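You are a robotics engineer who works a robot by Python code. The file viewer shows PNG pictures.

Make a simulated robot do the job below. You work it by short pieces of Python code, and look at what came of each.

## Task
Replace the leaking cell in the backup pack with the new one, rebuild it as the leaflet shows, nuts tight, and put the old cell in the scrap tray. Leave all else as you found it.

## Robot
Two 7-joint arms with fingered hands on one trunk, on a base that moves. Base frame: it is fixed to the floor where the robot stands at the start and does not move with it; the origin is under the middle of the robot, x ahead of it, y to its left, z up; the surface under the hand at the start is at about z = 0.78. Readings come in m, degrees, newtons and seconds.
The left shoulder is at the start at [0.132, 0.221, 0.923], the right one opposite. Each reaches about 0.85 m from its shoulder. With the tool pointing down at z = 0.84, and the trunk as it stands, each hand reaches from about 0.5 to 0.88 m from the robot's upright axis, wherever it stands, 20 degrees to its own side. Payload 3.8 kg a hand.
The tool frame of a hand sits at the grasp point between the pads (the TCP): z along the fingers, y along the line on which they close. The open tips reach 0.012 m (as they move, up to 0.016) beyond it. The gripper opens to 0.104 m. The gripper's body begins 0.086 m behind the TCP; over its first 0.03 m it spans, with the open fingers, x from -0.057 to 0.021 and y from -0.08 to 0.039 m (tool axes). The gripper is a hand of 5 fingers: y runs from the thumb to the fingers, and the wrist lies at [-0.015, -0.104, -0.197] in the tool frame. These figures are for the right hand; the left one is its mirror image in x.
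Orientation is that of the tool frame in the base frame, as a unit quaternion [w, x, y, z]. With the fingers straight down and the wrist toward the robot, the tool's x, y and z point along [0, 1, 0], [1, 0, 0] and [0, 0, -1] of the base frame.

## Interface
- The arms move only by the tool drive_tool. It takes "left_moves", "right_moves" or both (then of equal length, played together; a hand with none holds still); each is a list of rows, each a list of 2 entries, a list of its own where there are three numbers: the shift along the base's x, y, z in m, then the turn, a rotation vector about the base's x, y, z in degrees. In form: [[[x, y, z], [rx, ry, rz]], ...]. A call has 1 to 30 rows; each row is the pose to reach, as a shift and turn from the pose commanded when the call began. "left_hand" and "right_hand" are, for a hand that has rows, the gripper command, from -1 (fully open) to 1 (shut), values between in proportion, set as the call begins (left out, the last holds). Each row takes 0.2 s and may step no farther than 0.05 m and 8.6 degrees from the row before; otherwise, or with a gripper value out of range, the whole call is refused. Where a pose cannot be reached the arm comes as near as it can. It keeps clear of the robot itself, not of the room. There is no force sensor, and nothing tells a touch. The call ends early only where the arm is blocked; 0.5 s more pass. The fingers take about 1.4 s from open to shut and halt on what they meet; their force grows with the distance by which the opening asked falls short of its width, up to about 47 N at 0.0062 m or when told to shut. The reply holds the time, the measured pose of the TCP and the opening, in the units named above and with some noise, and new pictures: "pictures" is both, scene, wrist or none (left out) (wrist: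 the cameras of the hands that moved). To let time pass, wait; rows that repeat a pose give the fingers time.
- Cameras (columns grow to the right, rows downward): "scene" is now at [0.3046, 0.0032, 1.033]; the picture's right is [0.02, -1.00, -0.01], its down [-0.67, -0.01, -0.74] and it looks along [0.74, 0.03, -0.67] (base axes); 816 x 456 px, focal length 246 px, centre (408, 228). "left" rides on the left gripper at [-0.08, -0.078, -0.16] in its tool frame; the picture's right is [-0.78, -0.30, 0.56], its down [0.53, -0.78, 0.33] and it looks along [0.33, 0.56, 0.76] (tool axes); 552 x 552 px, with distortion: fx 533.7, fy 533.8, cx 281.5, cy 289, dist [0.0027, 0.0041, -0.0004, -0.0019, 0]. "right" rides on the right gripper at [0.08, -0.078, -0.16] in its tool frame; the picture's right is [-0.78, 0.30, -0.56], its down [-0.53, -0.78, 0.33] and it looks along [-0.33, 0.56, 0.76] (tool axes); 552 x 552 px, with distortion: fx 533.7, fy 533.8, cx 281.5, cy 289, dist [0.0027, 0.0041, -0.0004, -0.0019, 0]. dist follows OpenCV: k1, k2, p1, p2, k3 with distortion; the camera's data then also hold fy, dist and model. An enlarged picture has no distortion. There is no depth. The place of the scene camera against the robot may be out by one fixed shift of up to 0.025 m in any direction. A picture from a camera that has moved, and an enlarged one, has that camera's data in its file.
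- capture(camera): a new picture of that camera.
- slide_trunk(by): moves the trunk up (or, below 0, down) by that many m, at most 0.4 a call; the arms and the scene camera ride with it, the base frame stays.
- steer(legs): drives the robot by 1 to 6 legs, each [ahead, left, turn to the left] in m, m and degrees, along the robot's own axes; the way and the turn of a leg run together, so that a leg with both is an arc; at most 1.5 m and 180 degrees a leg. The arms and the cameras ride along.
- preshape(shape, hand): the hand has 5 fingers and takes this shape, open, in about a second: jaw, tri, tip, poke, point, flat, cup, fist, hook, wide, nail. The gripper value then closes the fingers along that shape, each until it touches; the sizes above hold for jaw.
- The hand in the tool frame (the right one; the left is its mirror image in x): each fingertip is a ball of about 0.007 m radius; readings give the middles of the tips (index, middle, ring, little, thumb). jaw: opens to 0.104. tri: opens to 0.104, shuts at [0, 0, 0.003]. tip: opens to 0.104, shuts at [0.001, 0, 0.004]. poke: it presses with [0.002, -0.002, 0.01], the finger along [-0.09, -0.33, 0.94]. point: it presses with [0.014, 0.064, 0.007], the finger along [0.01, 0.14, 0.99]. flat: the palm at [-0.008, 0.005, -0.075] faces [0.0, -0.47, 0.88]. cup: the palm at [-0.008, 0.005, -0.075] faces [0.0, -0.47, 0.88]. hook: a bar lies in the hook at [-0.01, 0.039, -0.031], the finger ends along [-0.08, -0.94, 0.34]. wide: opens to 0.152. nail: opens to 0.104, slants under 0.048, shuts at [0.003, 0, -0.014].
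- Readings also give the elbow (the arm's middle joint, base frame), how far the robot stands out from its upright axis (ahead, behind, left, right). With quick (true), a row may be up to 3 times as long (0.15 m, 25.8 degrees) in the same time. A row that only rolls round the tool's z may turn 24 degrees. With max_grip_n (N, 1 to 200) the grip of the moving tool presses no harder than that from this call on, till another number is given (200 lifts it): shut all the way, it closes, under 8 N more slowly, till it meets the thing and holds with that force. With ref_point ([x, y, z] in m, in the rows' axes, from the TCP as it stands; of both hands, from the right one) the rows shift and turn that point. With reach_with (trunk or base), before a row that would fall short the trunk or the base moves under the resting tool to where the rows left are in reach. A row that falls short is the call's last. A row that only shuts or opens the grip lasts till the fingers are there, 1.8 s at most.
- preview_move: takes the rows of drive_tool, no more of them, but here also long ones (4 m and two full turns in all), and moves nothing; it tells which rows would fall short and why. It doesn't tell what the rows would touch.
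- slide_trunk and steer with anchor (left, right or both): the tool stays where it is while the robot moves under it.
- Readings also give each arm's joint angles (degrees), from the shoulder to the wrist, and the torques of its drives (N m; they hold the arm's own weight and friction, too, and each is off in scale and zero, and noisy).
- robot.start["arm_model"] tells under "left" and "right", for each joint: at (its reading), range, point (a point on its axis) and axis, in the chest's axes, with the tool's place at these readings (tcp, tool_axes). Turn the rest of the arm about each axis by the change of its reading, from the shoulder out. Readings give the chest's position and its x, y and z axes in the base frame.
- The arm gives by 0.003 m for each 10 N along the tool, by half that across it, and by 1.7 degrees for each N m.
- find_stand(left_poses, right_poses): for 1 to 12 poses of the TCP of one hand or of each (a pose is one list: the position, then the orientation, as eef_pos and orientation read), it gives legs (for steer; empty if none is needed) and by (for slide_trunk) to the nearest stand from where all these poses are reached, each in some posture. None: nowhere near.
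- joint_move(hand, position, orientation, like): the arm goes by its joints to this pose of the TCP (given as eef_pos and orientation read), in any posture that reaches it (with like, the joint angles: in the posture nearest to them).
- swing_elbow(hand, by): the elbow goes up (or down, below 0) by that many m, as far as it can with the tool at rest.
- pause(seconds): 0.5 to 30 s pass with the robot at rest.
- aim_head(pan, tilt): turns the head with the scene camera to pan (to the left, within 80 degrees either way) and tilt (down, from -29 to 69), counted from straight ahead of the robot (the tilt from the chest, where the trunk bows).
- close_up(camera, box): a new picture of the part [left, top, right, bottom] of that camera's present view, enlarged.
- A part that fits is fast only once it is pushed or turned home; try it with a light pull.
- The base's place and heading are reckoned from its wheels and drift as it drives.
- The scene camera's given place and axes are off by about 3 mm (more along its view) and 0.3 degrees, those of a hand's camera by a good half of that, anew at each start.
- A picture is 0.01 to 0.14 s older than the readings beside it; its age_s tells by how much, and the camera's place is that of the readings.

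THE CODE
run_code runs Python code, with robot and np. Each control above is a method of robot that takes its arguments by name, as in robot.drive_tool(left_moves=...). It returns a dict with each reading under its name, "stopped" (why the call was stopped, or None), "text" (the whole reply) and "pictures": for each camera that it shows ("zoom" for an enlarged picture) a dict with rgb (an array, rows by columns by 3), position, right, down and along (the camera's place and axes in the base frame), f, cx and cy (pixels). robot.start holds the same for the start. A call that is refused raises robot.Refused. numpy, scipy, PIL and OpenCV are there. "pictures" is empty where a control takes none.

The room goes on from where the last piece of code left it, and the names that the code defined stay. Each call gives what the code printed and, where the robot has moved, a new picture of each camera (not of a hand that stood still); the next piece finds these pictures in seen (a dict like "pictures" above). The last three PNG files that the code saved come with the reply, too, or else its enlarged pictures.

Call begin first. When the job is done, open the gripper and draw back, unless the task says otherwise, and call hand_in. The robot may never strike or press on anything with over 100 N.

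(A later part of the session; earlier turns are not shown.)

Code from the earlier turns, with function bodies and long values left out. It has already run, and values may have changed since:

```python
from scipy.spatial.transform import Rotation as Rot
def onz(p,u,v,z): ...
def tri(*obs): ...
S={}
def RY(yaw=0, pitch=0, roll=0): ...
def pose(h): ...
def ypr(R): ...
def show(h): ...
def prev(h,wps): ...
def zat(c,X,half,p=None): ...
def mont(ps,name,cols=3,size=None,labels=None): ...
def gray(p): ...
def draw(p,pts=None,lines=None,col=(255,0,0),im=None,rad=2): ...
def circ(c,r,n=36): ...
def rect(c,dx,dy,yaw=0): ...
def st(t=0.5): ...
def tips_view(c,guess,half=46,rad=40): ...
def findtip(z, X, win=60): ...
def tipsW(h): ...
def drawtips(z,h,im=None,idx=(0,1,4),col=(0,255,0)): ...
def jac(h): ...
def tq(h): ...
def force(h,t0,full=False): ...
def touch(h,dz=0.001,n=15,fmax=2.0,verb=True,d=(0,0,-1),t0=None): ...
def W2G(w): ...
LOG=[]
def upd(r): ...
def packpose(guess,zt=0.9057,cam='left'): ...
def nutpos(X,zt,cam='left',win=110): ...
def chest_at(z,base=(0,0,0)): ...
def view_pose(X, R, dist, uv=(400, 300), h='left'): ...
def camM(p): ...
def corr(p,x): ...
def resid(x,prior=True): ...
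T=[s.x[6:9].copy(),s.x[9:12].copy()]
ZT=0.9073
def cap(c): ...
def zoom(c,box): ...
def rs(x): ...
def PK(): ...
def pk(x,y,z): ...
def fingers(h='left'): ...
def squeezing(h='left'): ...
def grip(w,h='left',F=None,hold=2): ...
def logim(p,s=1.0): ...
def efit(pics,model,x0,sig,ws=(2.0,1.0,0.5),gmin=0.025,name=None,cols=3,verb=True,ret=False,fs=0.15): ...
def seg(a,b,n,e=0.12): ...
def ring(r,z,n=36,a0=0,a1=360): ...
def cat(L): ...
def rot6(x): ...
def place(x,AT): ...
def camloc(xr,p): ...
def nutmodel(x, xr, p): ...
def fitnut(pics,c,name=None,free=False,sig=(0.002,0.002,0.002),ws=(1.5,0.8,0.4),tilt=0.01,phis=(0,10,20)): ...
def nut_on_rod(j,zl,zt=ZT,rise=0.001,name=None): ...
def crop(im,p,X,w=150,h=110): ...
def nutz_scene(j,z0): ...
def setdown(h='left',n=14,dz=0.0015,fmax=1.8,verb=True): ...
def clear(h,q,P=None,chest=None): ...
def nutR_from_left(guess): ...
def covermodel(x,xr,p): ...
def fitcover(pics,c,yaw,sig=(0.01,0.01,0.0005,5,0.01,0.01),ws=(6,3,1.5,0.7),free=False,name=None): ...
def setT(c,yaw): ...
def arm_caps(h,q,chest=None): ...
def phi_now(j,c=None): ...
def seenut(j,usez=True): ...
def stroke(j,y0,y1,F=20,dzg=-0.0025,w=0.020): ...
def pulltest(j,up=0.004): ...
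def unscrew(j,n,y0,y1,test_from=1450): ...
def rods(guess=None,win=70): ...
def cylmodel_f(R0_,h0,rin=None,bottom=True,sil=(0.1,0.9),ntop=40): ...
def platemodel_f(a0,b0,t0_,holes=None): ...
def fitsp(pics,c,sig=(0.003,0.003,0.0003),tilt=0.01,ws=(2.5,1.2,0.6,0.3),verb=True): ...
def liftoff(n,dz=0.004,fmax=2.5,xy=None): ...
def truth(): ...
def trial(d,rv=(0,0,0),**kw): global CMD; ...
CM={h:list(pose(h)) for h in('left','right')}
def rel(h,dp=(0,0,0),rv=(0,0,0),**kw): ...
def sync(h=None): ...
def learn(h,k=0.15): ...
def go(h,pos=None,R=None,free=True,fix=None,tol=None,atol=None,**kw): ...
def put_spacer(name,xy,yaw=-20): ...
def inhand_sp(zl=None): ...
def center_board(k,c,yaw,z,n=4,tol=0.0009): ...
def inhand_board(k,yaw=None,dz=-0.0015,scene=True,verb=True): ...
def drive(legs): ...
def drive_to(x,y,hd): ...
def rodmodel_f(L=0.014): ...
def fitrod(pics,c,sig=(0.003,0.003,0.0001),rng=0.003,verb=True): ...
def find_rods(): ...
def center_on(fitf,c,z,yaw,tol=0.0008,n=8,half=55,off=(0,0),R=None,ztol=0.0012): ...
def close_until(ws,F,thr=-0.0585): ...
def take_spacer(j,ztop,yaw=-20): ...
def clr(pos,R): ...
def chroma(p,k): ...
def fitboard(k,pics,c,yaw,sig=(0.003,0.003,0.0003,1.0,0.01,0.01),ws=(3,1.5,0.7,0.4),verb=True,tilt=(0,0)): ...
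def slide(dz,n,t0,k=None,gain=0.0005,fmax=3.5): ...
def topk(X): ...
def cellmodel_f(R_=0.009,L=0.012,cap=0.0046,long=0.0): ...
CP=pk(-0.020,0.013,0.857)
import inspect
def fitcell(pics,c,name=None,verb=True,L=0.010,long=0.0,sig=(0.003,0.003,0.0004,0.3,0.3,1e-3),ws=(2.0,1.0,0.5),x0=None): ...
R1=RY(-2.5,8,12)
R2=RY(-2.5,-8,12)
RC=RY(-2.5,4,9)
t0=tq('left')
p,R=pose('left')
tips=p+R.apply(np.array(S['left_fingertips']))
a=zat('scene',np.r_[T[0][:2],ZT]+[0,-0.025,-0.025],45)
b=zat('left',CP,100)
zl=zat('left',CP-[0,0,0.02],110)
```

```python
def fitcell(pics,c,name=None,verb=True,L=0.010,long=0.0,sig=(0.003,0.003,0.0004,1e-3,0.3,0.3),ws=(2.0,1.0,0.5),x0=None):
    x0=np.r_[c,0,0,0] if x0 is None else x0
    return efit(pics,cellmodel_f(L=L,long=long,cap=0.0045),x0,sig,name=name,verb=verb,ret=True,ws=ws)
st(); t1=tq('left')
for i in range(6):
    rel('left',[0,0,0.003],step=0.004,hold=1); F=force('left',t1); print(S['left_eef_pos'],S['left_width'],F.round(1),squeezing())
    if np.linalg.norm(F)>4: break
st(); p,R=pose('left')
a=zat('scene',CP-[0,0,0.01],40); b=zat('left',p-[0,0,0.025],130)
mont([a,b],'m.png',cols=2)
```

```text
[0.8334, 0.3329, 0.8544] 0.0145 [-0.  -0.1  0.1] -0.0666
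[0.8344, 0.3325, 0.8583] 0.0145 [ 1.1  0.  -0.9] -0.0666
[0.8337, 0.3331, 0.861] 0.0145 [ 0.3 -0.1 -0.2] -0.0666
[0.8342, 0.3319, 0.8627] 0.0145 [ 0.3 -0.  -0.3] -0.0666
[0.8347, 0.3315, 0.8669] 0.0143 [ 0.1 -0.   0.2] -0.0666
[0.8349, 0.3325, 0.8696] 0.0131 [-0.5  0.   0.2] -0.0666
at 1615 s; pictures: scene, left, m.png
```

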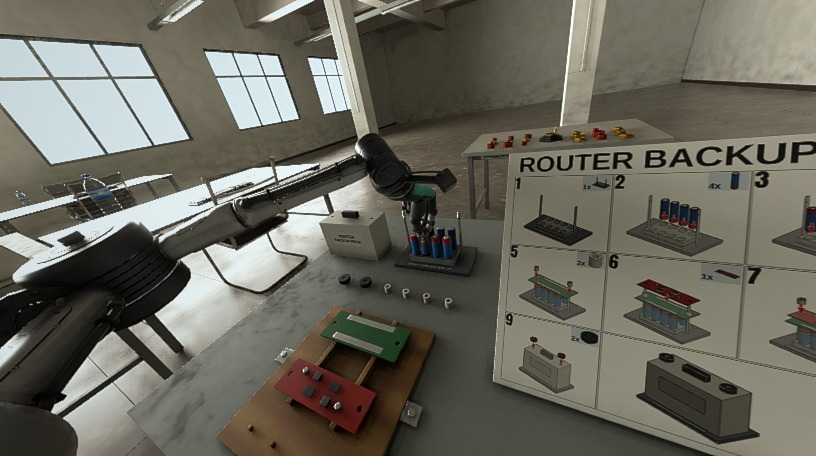

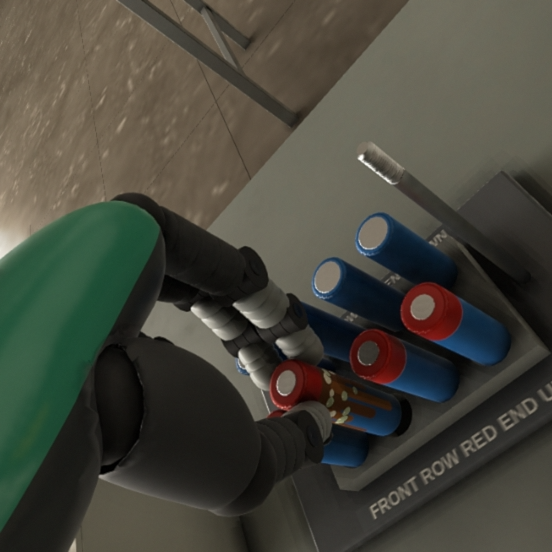

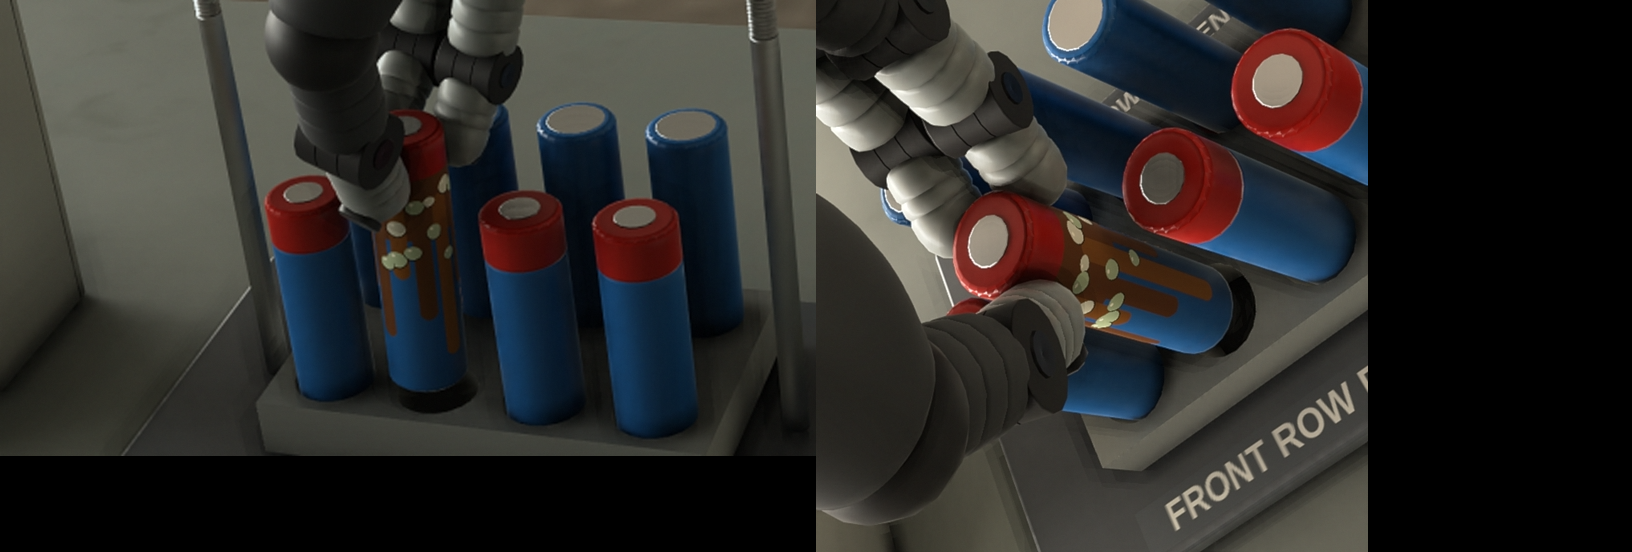

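```python
def cell_full(x,xr,p,Lc=0.065,R_=0.009,L=0.010):
    c=camloc(xr,p); a=np.degrees(np.arctan2(c[1],c[0]))
    Ls=[ring(0.0045,0,24),ring(R_-0.0002,-0.0016,16,a+100,a+270),ring(R_,-L,12,a-70,a+79),ring(R_-0.0003,-Lc+0.0008,16,a-75,a+84)]
    for s in(-88,88):
        v=R_*np.array([np.cos(np.radians(a+s)),np.sin(np.radians(a+s)),0]); Ls.append(seg(v-[0,0,0.02],v-[0,0,Lc-0.003],22,0))
    return place(x,cat(Ls))
INH={}
def inhand_cell(name=None,ws=(2.5,1.2,0.6),sig=(0.002,0.002,0.002,1e-3,4,4),scene=False,verb=True):
    st(); p,R=pose('left'); top=p+R.apply(INH['top']); ax=R.apply(INH['ax'])
    x0=np.r_[top,0,np.degrees(np.arctan2(-ax[1],ax[2])),np.degrees(np.arcsin(ax[0]))]
    pics=[zat('left',top-ax*0.025,110)]
    if scene: pics.append(zat('scene',top-ax*0.03,36))
    x,ims,inl=efit(pics,cell_full,x0,sig,ws=ws,name=name,verb=False,ret=True,cols=2)
    ax=rot6(x).apply([0,0,1]); INH['top']=R.inv().apply(x[:3]-p); INH['ax']=R.inv().apply(ax); INH['bot']=x[:3]-ax*0.065; INH['x']=x
    if verb: print('cell top',x[:3].round(4),'tilt',x[4:].round(1),'bot',INH['bot'].round(4),'in hand',INH['top'].round(4),INH['ax'].round(3),inl,'w',S['left_width'])
    return x
p,R=pose('left'); INH['top']=R.inv().apply([0.001,-0.0008,0.006]); INH['ax']=R.inv().apply([0,0,1])
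inhand_cell(); inhand_cell('m.png')
```

```text
cell top [0.8348 0.3307 0.8752] tilt [2.2 1.6] bot [0.833  0.3332 0.8103] in hand [-0.0009  0.0004 -0.006 ] [ 0.118  0.103 -0.988] [72] w 0.0145
cell top [0.8343 0.3302 0.8759] tilt [2.3 1.5] bot [0.8326 0.3328 0.811 ] in hand [-0.0013 -0.     -0.0068] [ 0.117  0.1   -0.988] [78] w 0.0145
at 1616 s; pictures: scene, m.png
```

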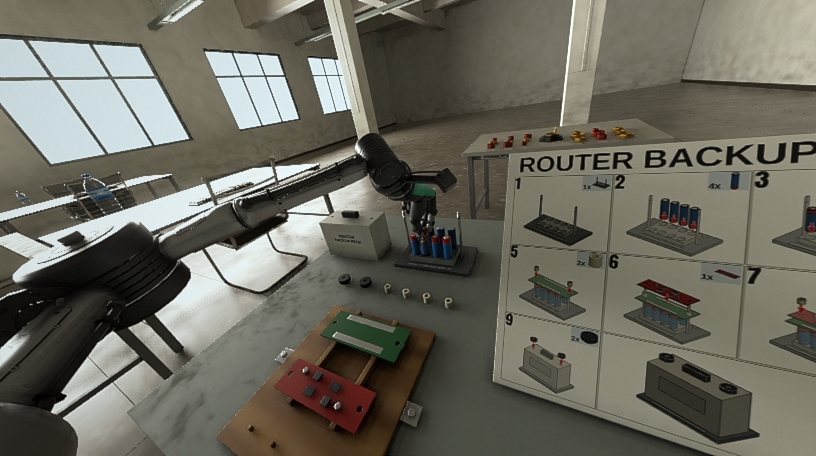

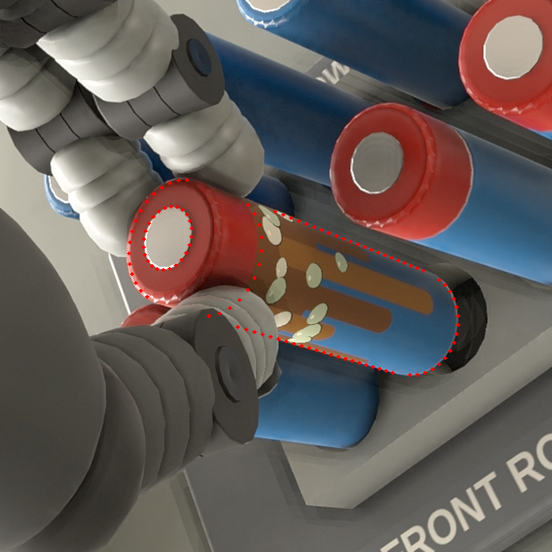

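```python
rel('left',[0,0,0.02],step=0.005); inhand_cell()
rel('left',[0,0,0.04],step=0.006); inhand_cell()
SOCK=np.array([0.8350,0.3328,0.803])
zs=zat('scene',SOCK,22); zl=zat('left',SOCK,70)
rel('left',[0,0,0.06],step=0.008); inhand_cell()
zl2=zat('left',SOCK,70)
mont([zs,zl,zl2],'m.png',cols=3,size=660)
```

```text
cell top [0.8335 0.3308 0.8979] tilt [0.2 0.7] bot [0.8327 0.331  0.8329] in hand [-0.0007  0.0004 -0.0091] [ 0.153  0.084 -0.985] [76] w 0.0131
cell top [0.8331 0.3315 0.9357] tilt [ 0.9 -0.4] bot [0.8336 0.3325 0.8707] in hand [ 0.0003  0.0001 -0.0066] [ 0.14   0.065 -0.988] [74] w 0.0131
cell top [0.8334 0.3323 0.9938] tilt [-1.5 -0.5] bot [0.834  0.3306 0.9288] in hand [ 0.0024  0.0004 -0.0034] [ 0.181  0.06  -0.982] [73] w 0.0119
at 1623 s; pictures: scene, left, m.png
```

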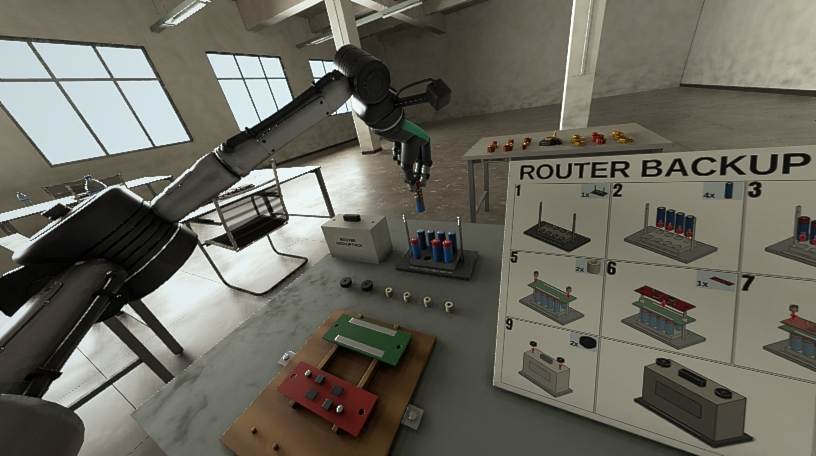

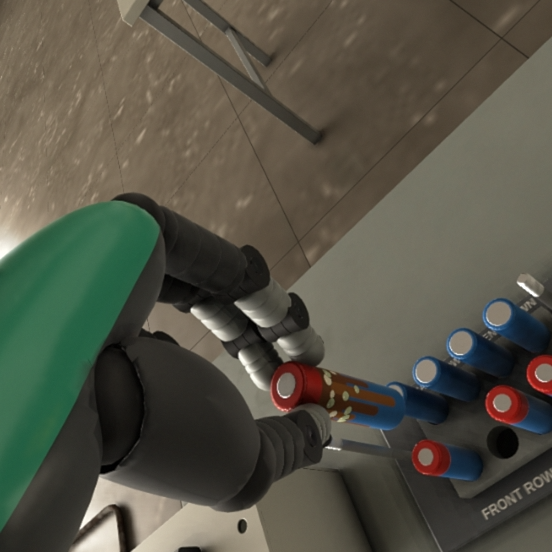

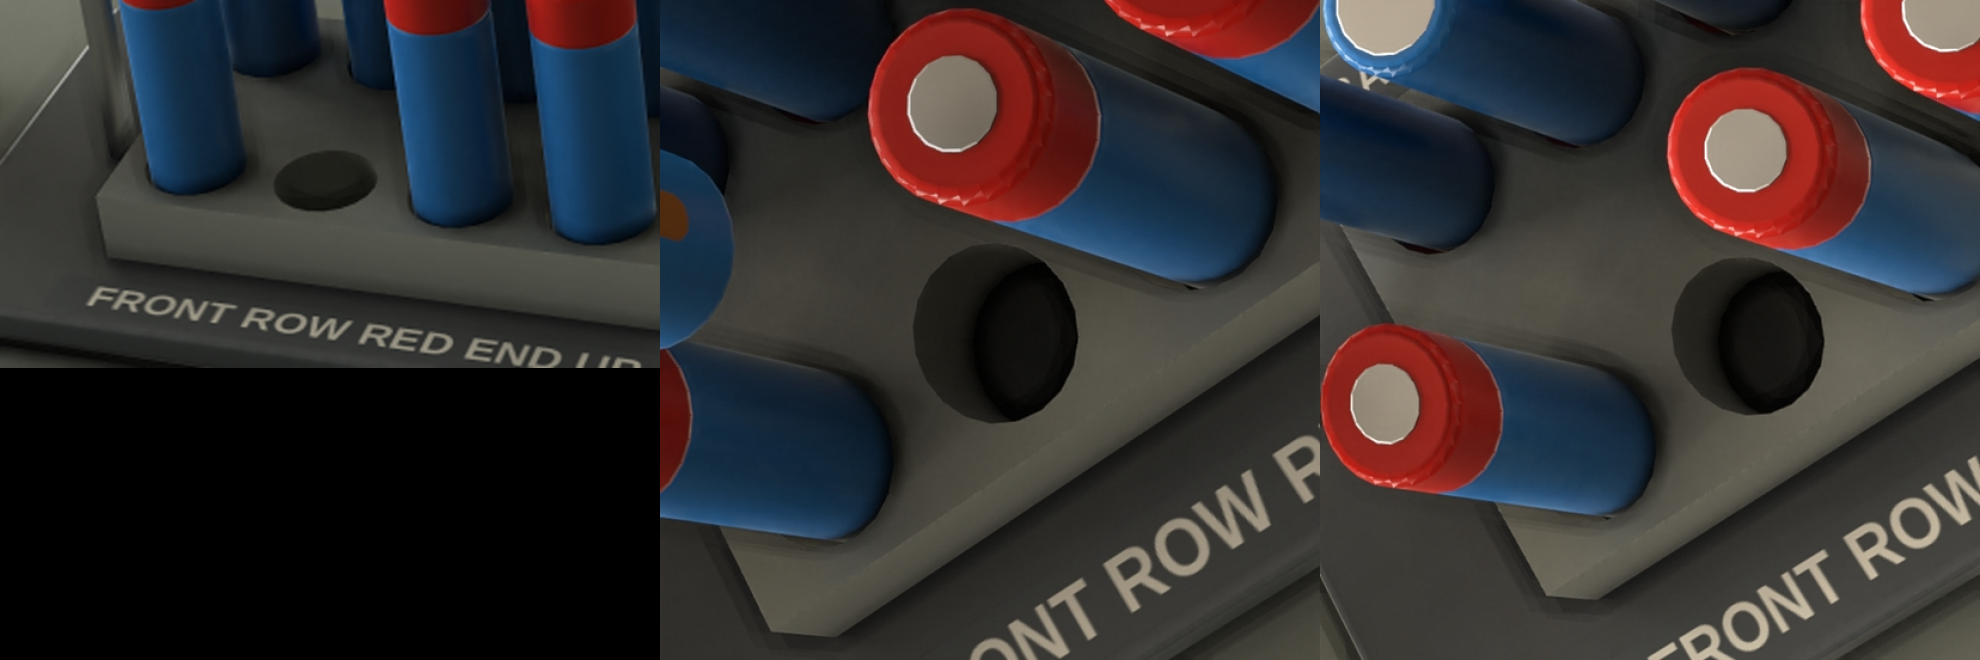

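```python
def holemodel(x,xr,p): 
    return place(np.r_[x[:3],0,0,0],ring(x[3],0,40))
x,ims,inl=efit([zl,zl2,zs],holemodel,np.r_[SOCK,0.0098],(0.003,0.003,0.003,0.001),ret=True,name='h.png',cols=3)
x2=efit([zl,zl2],holemodel,np.r_[SOCK,0.0098],(0.003,0.003,0.003,0.001))
mont(ims,'h.png',cols=3,size=600)
print(pose('right')[0], S['robot x, y, heading'])
drive([[-0.25,0,0]]); inhand_cell()
```

```text
fit [0.8339 0.3325 0.8043 0.0096] inliers [10, 40, 38] of [40, 40, 40]
fit [0.8348 0.3334 0.8013 0.0097] inliers [14, 40] of [40, 40]
[ 0.491  -0.5542  1.0478] [0.1553, 0.0517, -1.1]
base [-0.0918  0.0543 -0.8   ]
cell top [0.5858 0.3362 0.9947] tilt [ 0.7 -1. ] bot [0.5869 0.337  0.9297] in hand [ 0.0001  0.001  -0.004 ] [ 0.143  0.054 -0.988] [68] w 0.0107
at 1626 s; pictures: scene, right, left, h.png
```

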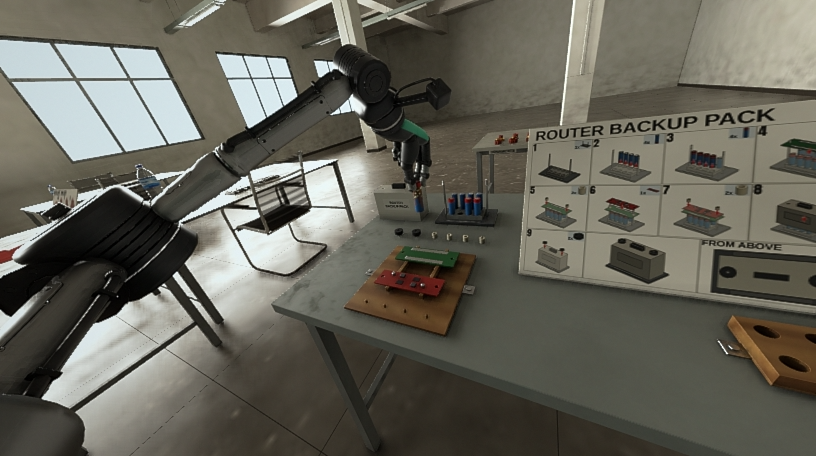

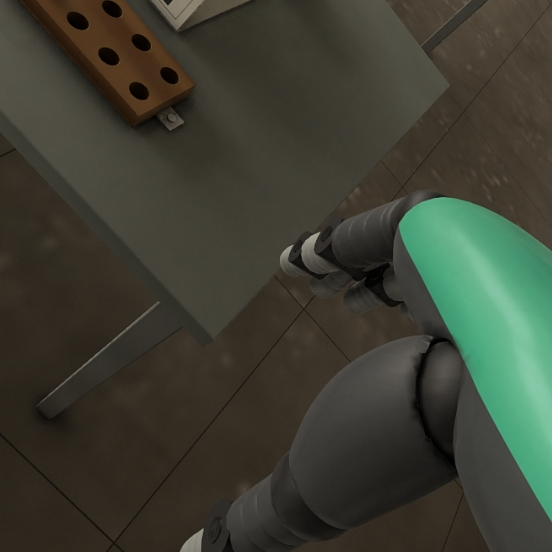

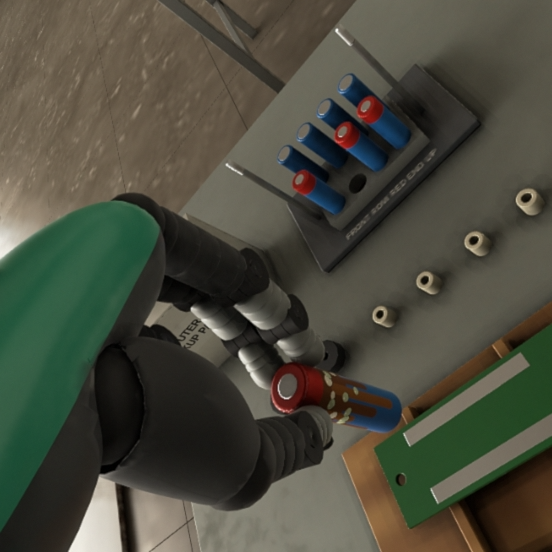

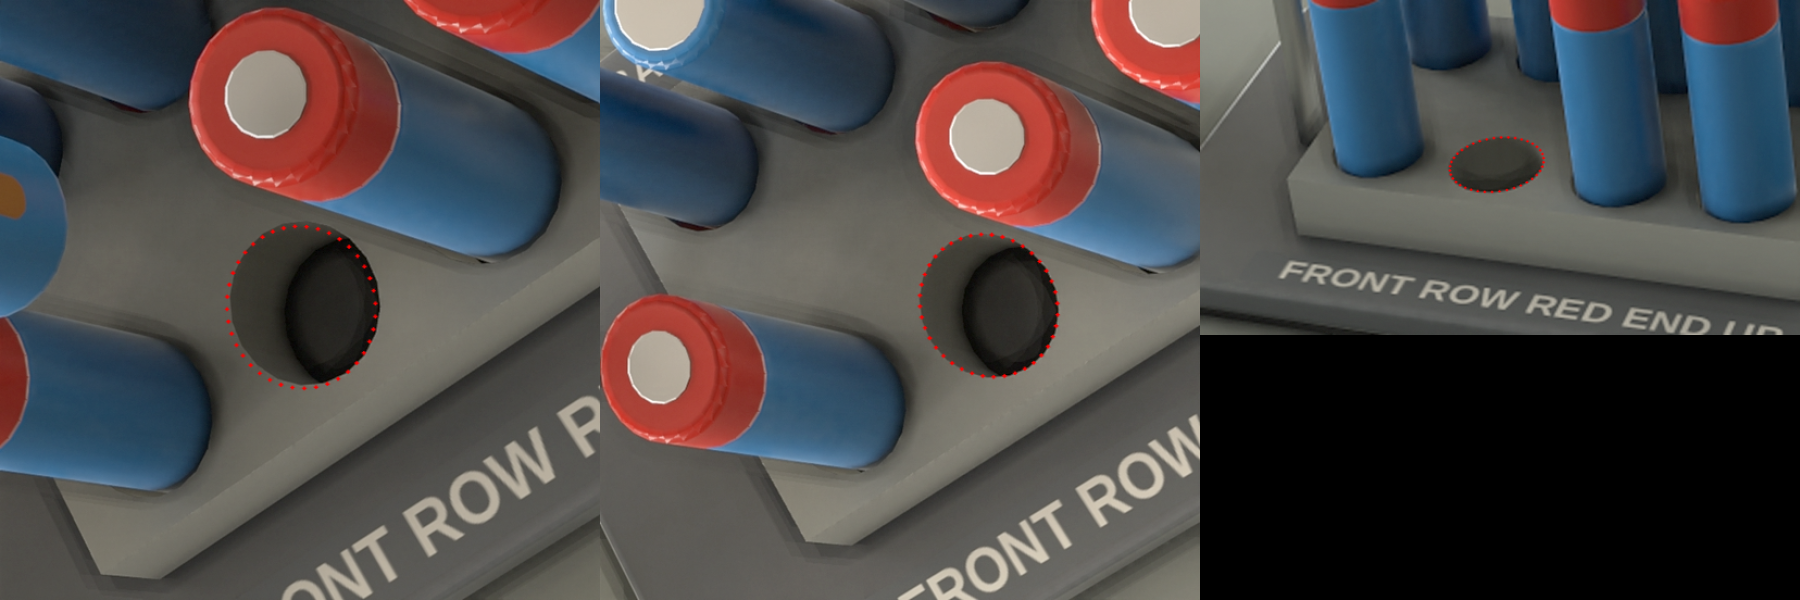

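```python
for l in LOG[-60:][::4]:
    print(l.get('time'), l['left_width'], np.array(l['left_fingertips'])[[0,1,4]].round(4).tolist())
st(); print(S['left_width'],fingers())
p,R=pose('left')
a=zat('scene',p-[0,0,0.015],36); inhand_cell('c.png',scene=True); b=zat('left',p,80)
mont([a,b],'m.png',cols=2)
```

```text
None 0.1039 [[-0.0088, 0.0592, 0.0039], [0.0091, 0.0597, 0.0031], [0.0, -0.0587, 0.0022]]
None 0.1039 [[-0.0088, 0.0592, 0.0039], [0.0091, 0.0597, 0.0031], [0.0, -0.0587, 0.0022]]
None 0.0208 [[-0.009, 0.0182, 0.0041], [0.009, 0.018, 0.0039], [0.0001, -0.019, 0.0027]]
None 0.0208 [[-0.009, 0.0182, 0.0041], [0.009, 0.018, 0.0039], [0.0001, -0.019, 0.0027]]
None 0.0208 [[-0.009, 0.0182, 0.0041], [0.009, 0.018, 0.0039], [0.0001, -0.019, 0.0027]]
None 0.0208 [[-0.009, 0.0182, 0.0041], [0.009, 0.018, 0.0039], [0.0001, -0.019, 0.0027]]
None 0.0208 [[-0.009, 0.0182, 0.0041], [0.009, 0.018, 0.0039], [0.0001, -0.019, 0.0027]]
None 0.0207 [[-0.009, 0.0182, 0.0041], [0.009, 0.018, 0.0039], [0.0001, -0.019, 0.0027]]
None 0.016 [[-0.009, 0.0151, 0.0049], [0.0094, 0.0148, 0.0042], [0.0004, -0.0174, 0.0028]]
None 0.0159 [[-0.009, 0.0151, 0.0049], [0.0094, 0.0148, 0.0042], [0.0004, -0.0174, 0.0028]]
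None 0.0145 [[-0.0094, 0.0138, 0.0032], [0.0083, 0.0123, 0.003], [-0.0007, -0.0133, 0.0013]]
None 0.0145 [[-0.0094, 0.0138, 0.0032], [0.0083, 0.0123, 0.003], [-0.0007, -0.0133, 0.0013]]
None 0.0141 [[-0.0081, 0.0128, 0.0038], [0.0083, 0.0123, 0.003], [-0.0013, -0.0135, 0.0022]]
None 0.0131 [[-0.0093, 0.0124, 0.0045], [0.0081, 0.0131, 0.0038], [0.0001, -0.0145, 0.0029]]
None 0.0119 [[-0.0087, 0.0129, 0.0042], [0.009, 0.0134, 0.0032], [-0.0004, -0.0143, 0.0025]]
0.0107 [[-0.009, 0.013, 0.0053], [0.009, 0.0139, 0.004], [-0.0005, -0.0148, 0.0025]]
cell top [0.587  0.3375 0.9929] tilt [ 0.5 -0.3] bot [0.5873 0.3381 0.9279] in hand [ 0.0012  0.0021 -0.002 ] [ 0.147  0.066 -0.987] [65, 50] w 0.0107
at 1627 s; pictures: scene, c.png, m.png
```

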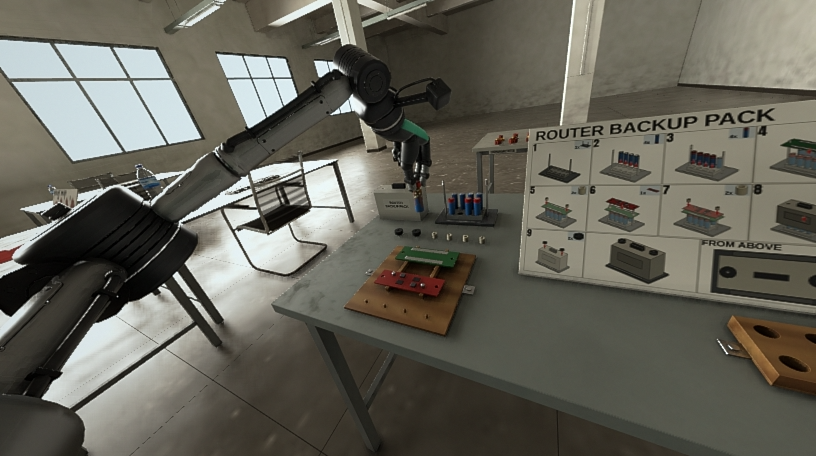

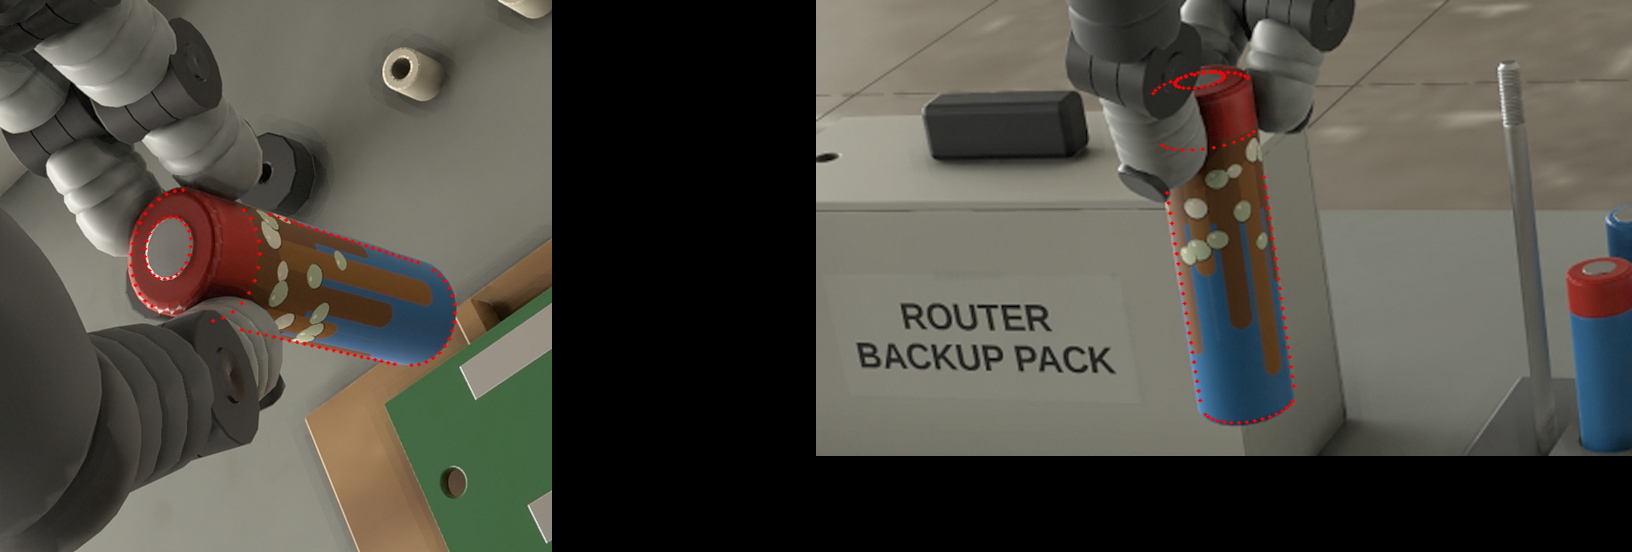

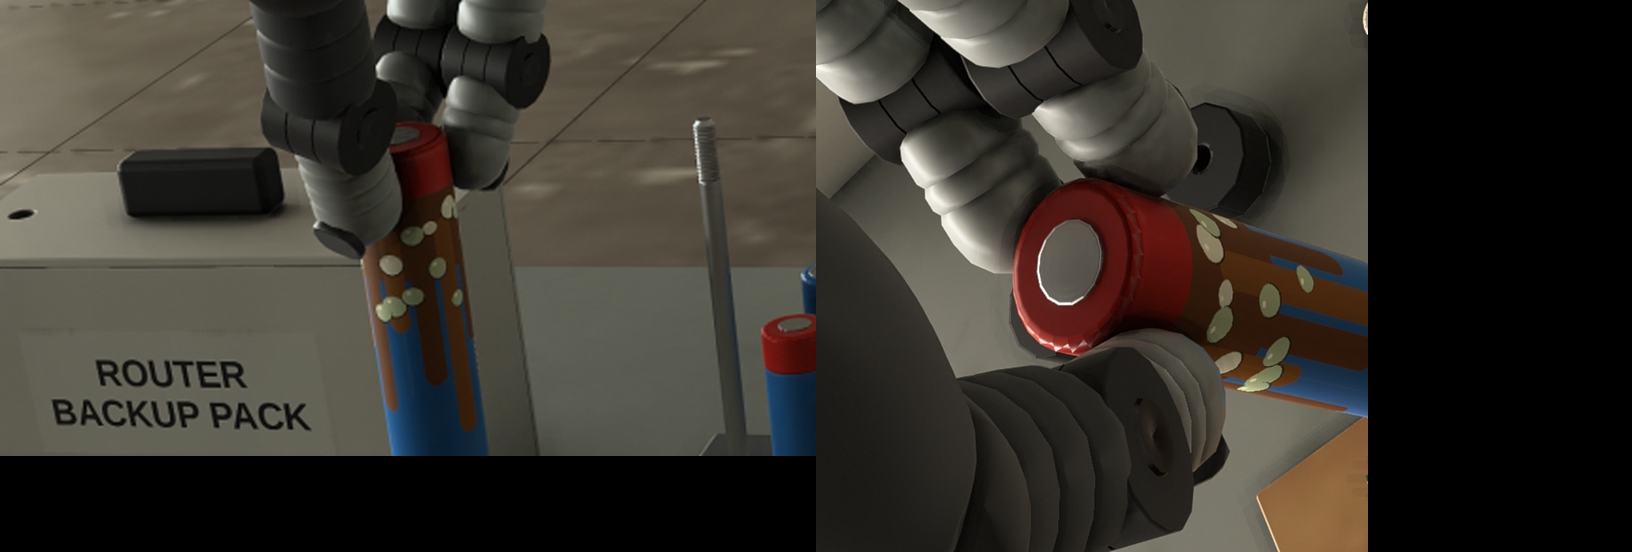

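```python
print(squeezing())
grip(0.006,F=8); st(); print(S['left_width'],fingers(),squeezing())
inhand_cell('c.png',scene=True)
st(2); print(S['left_width'],fingers(),squeezing()); inhand_cell(scene=True)
```

```text
-0.0574
0.0106 [[-0.0092, 0.0136, 0.004], [0.0088, 0.0132, 0.003], [0.0003, -0.0132, 0.0027]] -0.0656
cell top [0.5879 0.3371 0.9934] tilt [2.3 0.8] bot [0.587  0.3397 0.9285] in hand [ 0.001   0.003  -0.0025] [ 0.117  0.086 -0.989] [75, 54] w 0.0106
0.0106 [[-0.0092, 0.0136, 0.004], [0.0088, 0.0132, 0.003], [0.0003, -0.0132, 0.0027]] -0.0656
cell top [0.588  0.3372 0.9933] tilt [2.3 0.9] bot [0.587  0.3398 0.9284] in hand [ 0.001   0.0032 -0.0023] [ 0.118  0.088 -0.989] [68, 54] w 0.0106
at 1632 s; pictures: scene, c.png
```

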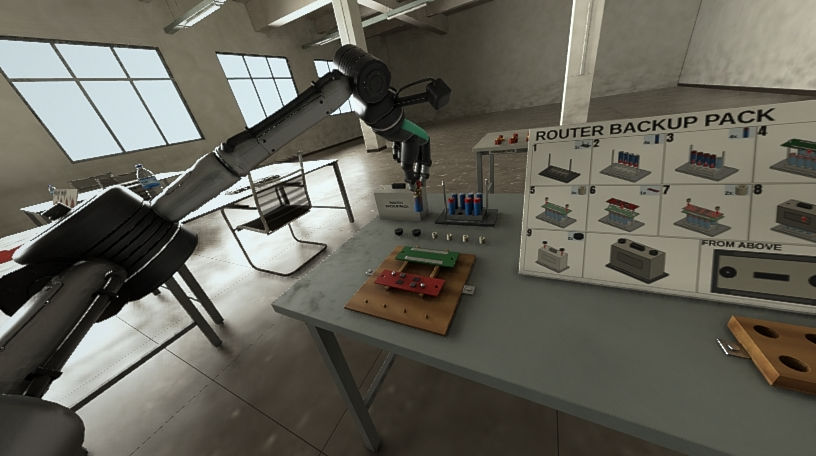

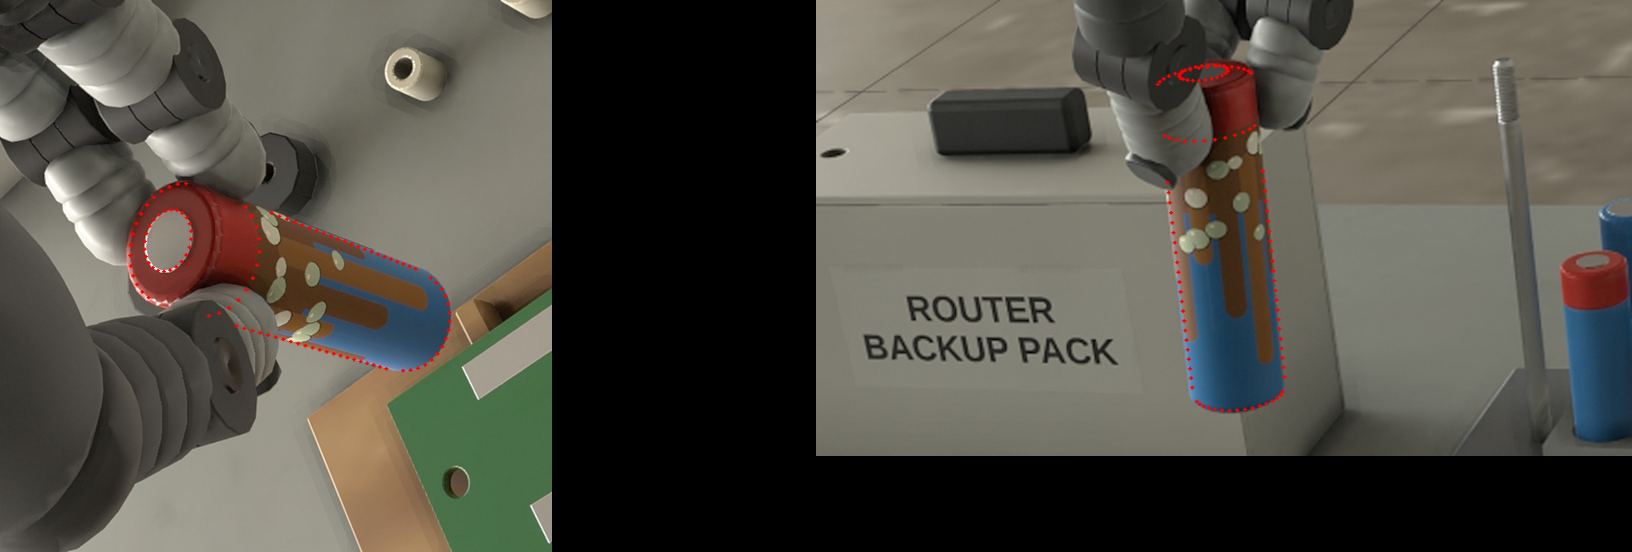

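```python
rel('left',[-0.07,-0.02,0],step=0.008); print(S['left_width'],squeezing())
drive_to(-0.09,-0.42,0); print(S['left_width'],squeezing()); inhand_cell()
upd(robot.aim_head(pan=25,tilt=25)); print(pose('left')[0], ypr(pose('left')[1]))
```

```text
0.0095 -0.0656
base [-0.0906 -0.4112 -0.2   ]
0.0102 -0.0656
cell top [ 0.5152 -0.1369  0.9923] tilt [2.5 1.1] bot [ 0.514  -0.134   0.9273] in hand [ 0.0021  0.0025 -0.0025] [ 0.112  0.091 -0.99 ] [71] w 0.01
[ 0.5129 -0.1387  0.9893] [-1.3807  4.119   8.9777]
at 1639 s; pictures: scene, right, left, 2506_zoom.png
```

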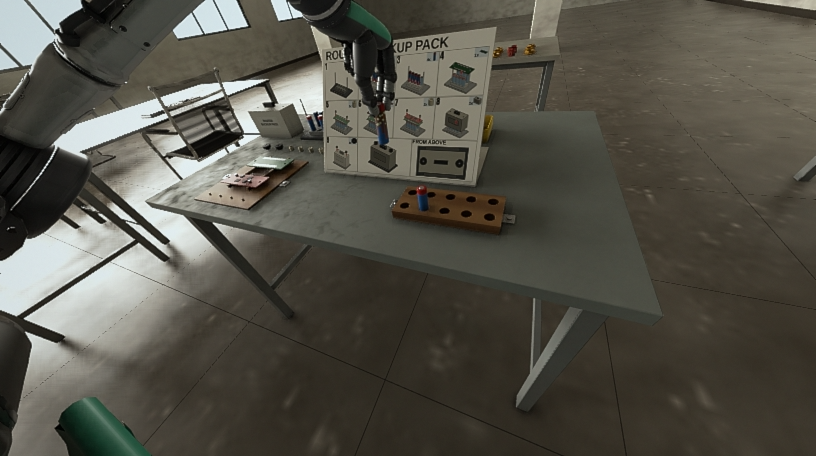

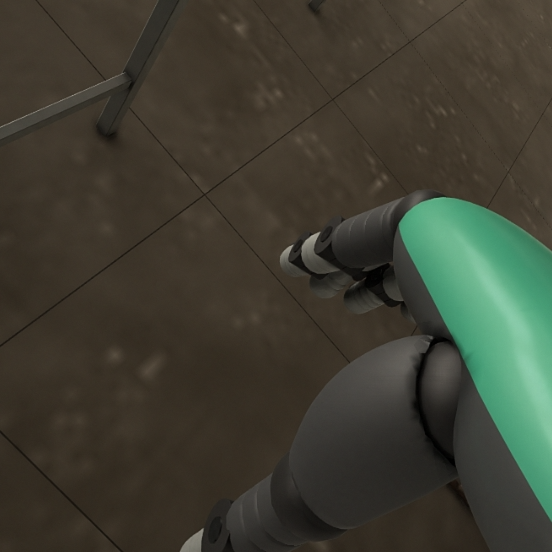

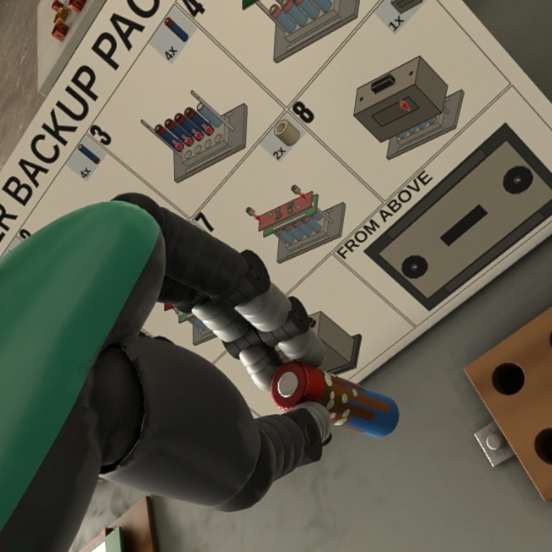

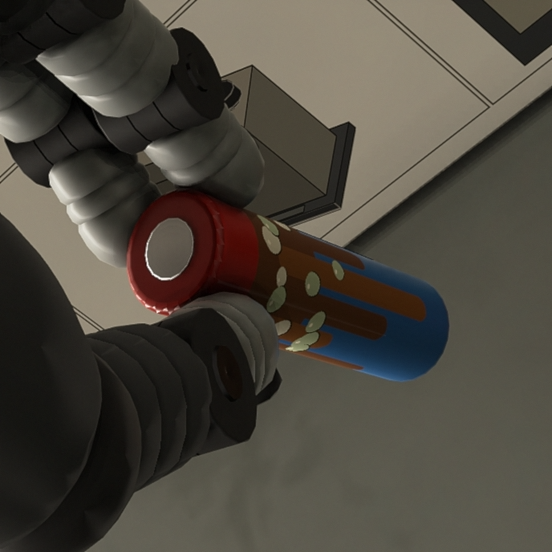

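```python
print(prev('left',[([0.48,-0.22,0.97],RC),([0.505,-0.29,0.90],RC),([0.505,-0.29,0.845],RC),([0.505,-0.193,0.845],RC)]))
go('left',[0.48,-0.22,0.97],RC,step=0.008); inhand_cell()
w1=cap('left'); s1=zat('scene',[0.52,-0.25,0.81],75)
mont([s1,w1],'m.png',cols=2)
```

```text
every row is in reach
left fingertips at the last pose, as now bent (base frame): [[0.516, -0.201, 0.84], [0.517, -0.184, 0.844], [0.495, -0.177, 0.913], [0.494, -0.166, 0.921], [0.492, -0.191, 0.842]]
cell top [ 0.4806 -0.2166  0.9742] tilt [1.1 1.1] bot [ 0.4793 -0.2154  0.9092] in hand [ 0.0009  0.0011 -0.0036] [ 0.137  0.095 -0.986] [61] w 0.0088
at 1643 s; pictures: scene, left, m.png
```

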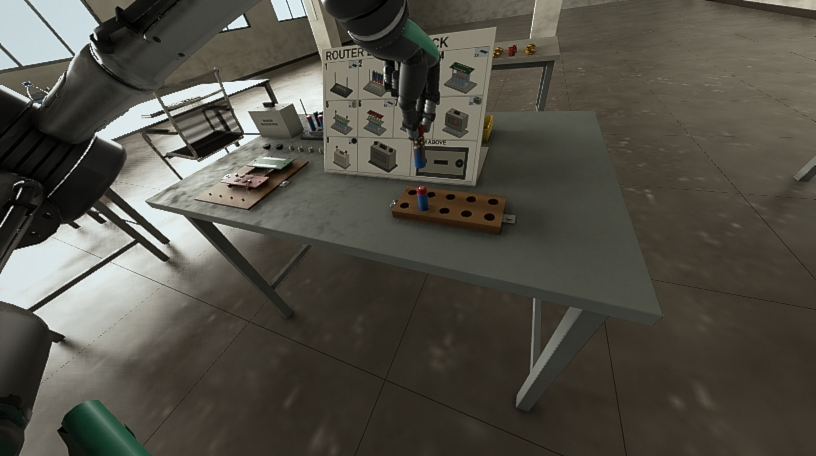

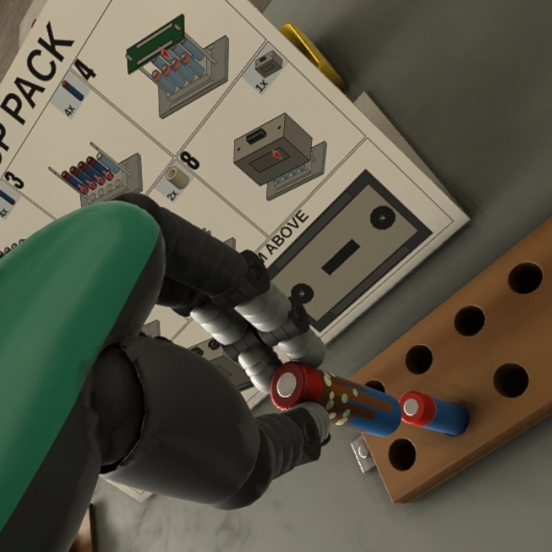

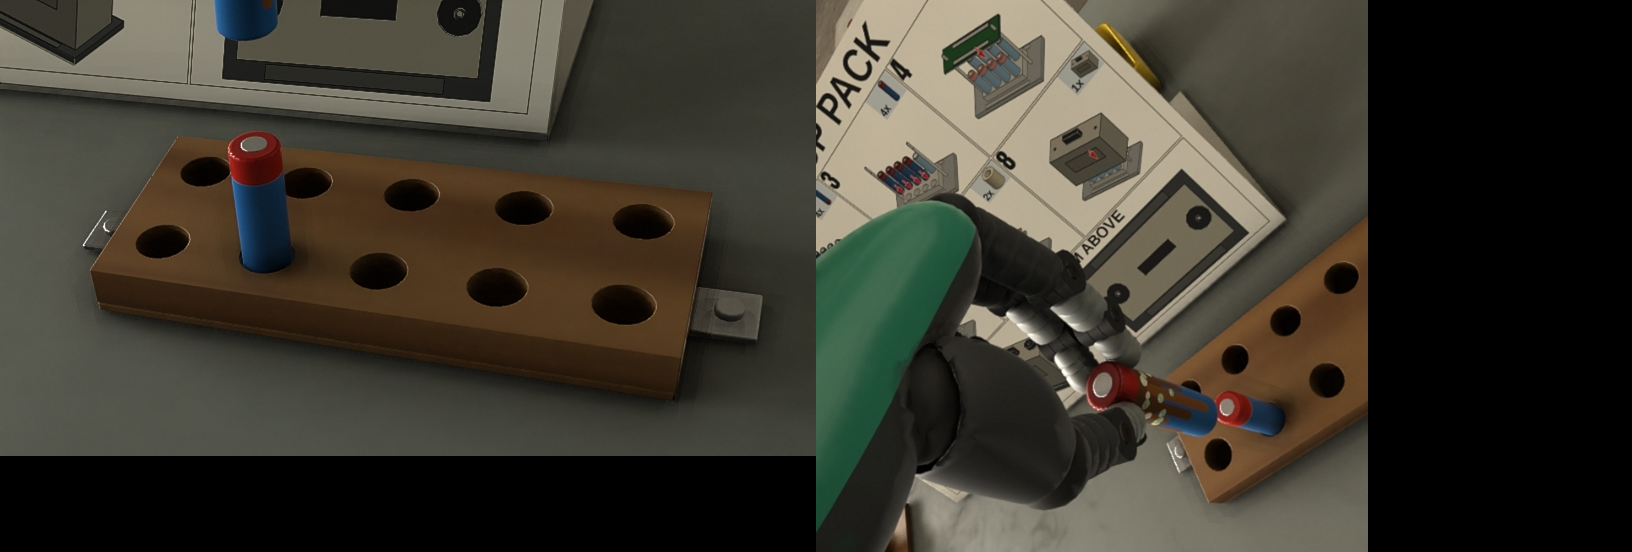

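```python
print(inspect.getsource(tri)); print(S['left_width'],fingers(),squeezing())
for a,b in [((163,241),(402,454)),((378,271),(511,380)),((307,183),(419,359)),((411,195),(469,321)),((524,208),(525,277)),((254,144),(413,407))]:
    print(tri([(s1,)+a,(w1,)+b]))
for a in [(163,241),(266,257),(378,271),(497,287),(624,304)]: print(onz(s1,*a,0.802).round(4))
```

```text
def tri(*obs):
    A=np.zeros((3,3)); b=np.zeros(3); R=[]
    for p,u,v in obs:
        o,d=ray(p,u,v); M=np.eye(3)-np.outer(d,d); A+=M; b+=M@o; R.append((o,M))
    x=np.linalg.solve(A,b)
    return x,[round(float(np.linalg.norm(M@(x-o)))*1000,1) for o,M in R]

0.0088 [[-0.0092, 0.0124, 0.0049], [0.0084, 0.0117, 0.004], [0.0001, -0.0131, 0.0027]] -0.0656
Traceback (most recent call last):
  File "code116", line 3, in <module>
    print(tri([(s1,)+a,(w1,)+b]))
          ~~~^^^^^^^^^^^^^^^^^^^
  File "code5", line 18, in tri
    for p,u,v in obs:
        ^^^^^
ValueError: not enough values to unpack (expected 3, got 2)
at 1643 s; pictures: none, as the robot has not moved
```

```python
for a,b in [((163,241),(402,454)),((378,271),(511,380)),((307,183),(419,359)),((411,195),(469,321)),((524,208),(525,277)),((254,144),(413,407))]:
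    print(tri((s1,)+a,(w1,)+b))
for a in [(163,241),(266,257),(378,271),(497,287),(624,304)]: print(onz(s1,*a,0.802).round(4))
```

```text
(array([ 0.4993, -0.1609,  0.8038]), [0.9, 0.9])
(array([ 0.5024, -0.2446,  0.8035]), [0.6, 0.6])
(array([ 0.5462, -0.2017,  0.8044]), [0.4, 0.4])
(array([ 0.5476, -0.2429,  0.8043]), [0.3, 0.3])
(array([ 0.5504, -0.285 ,  0.8033]), [0.3, 0.3])
(array([ 0.4995, -0.2037,  0.8539]), [1.0, 1.0])
[ 0.5016 -0.1586  0.802 ]
[ 0.5019 -0.2008  0.802 ]
[ 0.5041 -0.2433  0.802 ]
[ 0.5056 -0.2859  0.802 ]
[ 0.5072 -0.3284  0.802 ]
at 1643 s; pictures: none, as the robot has not moved
```

```python
HOLE=np.array([0.5042,-0.2863,0.803])
def upright_R(R):
    ax=R.apply(INH['ax']); v=np.cross(ax,[0,0,1.]); return Rot.from_rotvec(v/max(np.linalg.norm(v),1e-9)*np.arcsin(min(1,np.linalg.norm(v))))*R
def tcp_for_bot(b,R): return np.array(b,float)-R.apply(INH['top']-INH['ax']*0.065)
Ru=upright_R(pose('left')[1]); print(ypr(Ru))
tgt=tcp_for_bot(HOLE+[0,0,0.07],Ru); print(tgt)
go('left',[tgt[0],tgt[1],0.96],Ru,step=0.008); print(S['left_width'],fingers())
go('left',tcp_for_bot(HOLE+[0,0,0.018],Ru),Ru,step=0.006); print(S['left_width'],fingers())
inhand_cell('c.png',scene=True)
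zl=zat('left',HOLE+[0,0,0.005],70); zs=zat('scene',HOLE+[0,0,0.01],20)
for z_ in (zl,zs): efit([z_],holemodel,np.r_[HOLE,0.0100],(0.003,0.003,0.0002,0.001))
mont([zl,zs],'m.png',cols=2)
```

```text
[-2.2792  5.4703  7.8911]
[ 0.5035 -0.2867  0.9343]
0.0091 [[-0.0092, 0.0124, 0.0049], [0.0084, 0.0117, 0.004], [0.0001, -0.0131, 0.0027]]
0.0073 [[-0.0092, 0.0124, 0.0049], [0.0079, 0.0131, 0.0046], [0.0001, -0.0131, 0.0027]]
cell top [ 0.5009 -0.2863  0.8874] tilt [ 1.4 -2.3] bot [ 0.5036 -0.2848  0.8225] in hand [ 0.0008 -0.0015 -0.0066] [ 0.112  0.059 -0.992] [56, 44] w 0.0073
fit [ 0.5034 -0.2867  0.803   0.0102] inliers [29] of [40]
fit [ 0.5045 -0.2862  0.803   0.0102] inliers [33] of [40]
at 1650 s; pictures: scene, left, c.png, m.png
```

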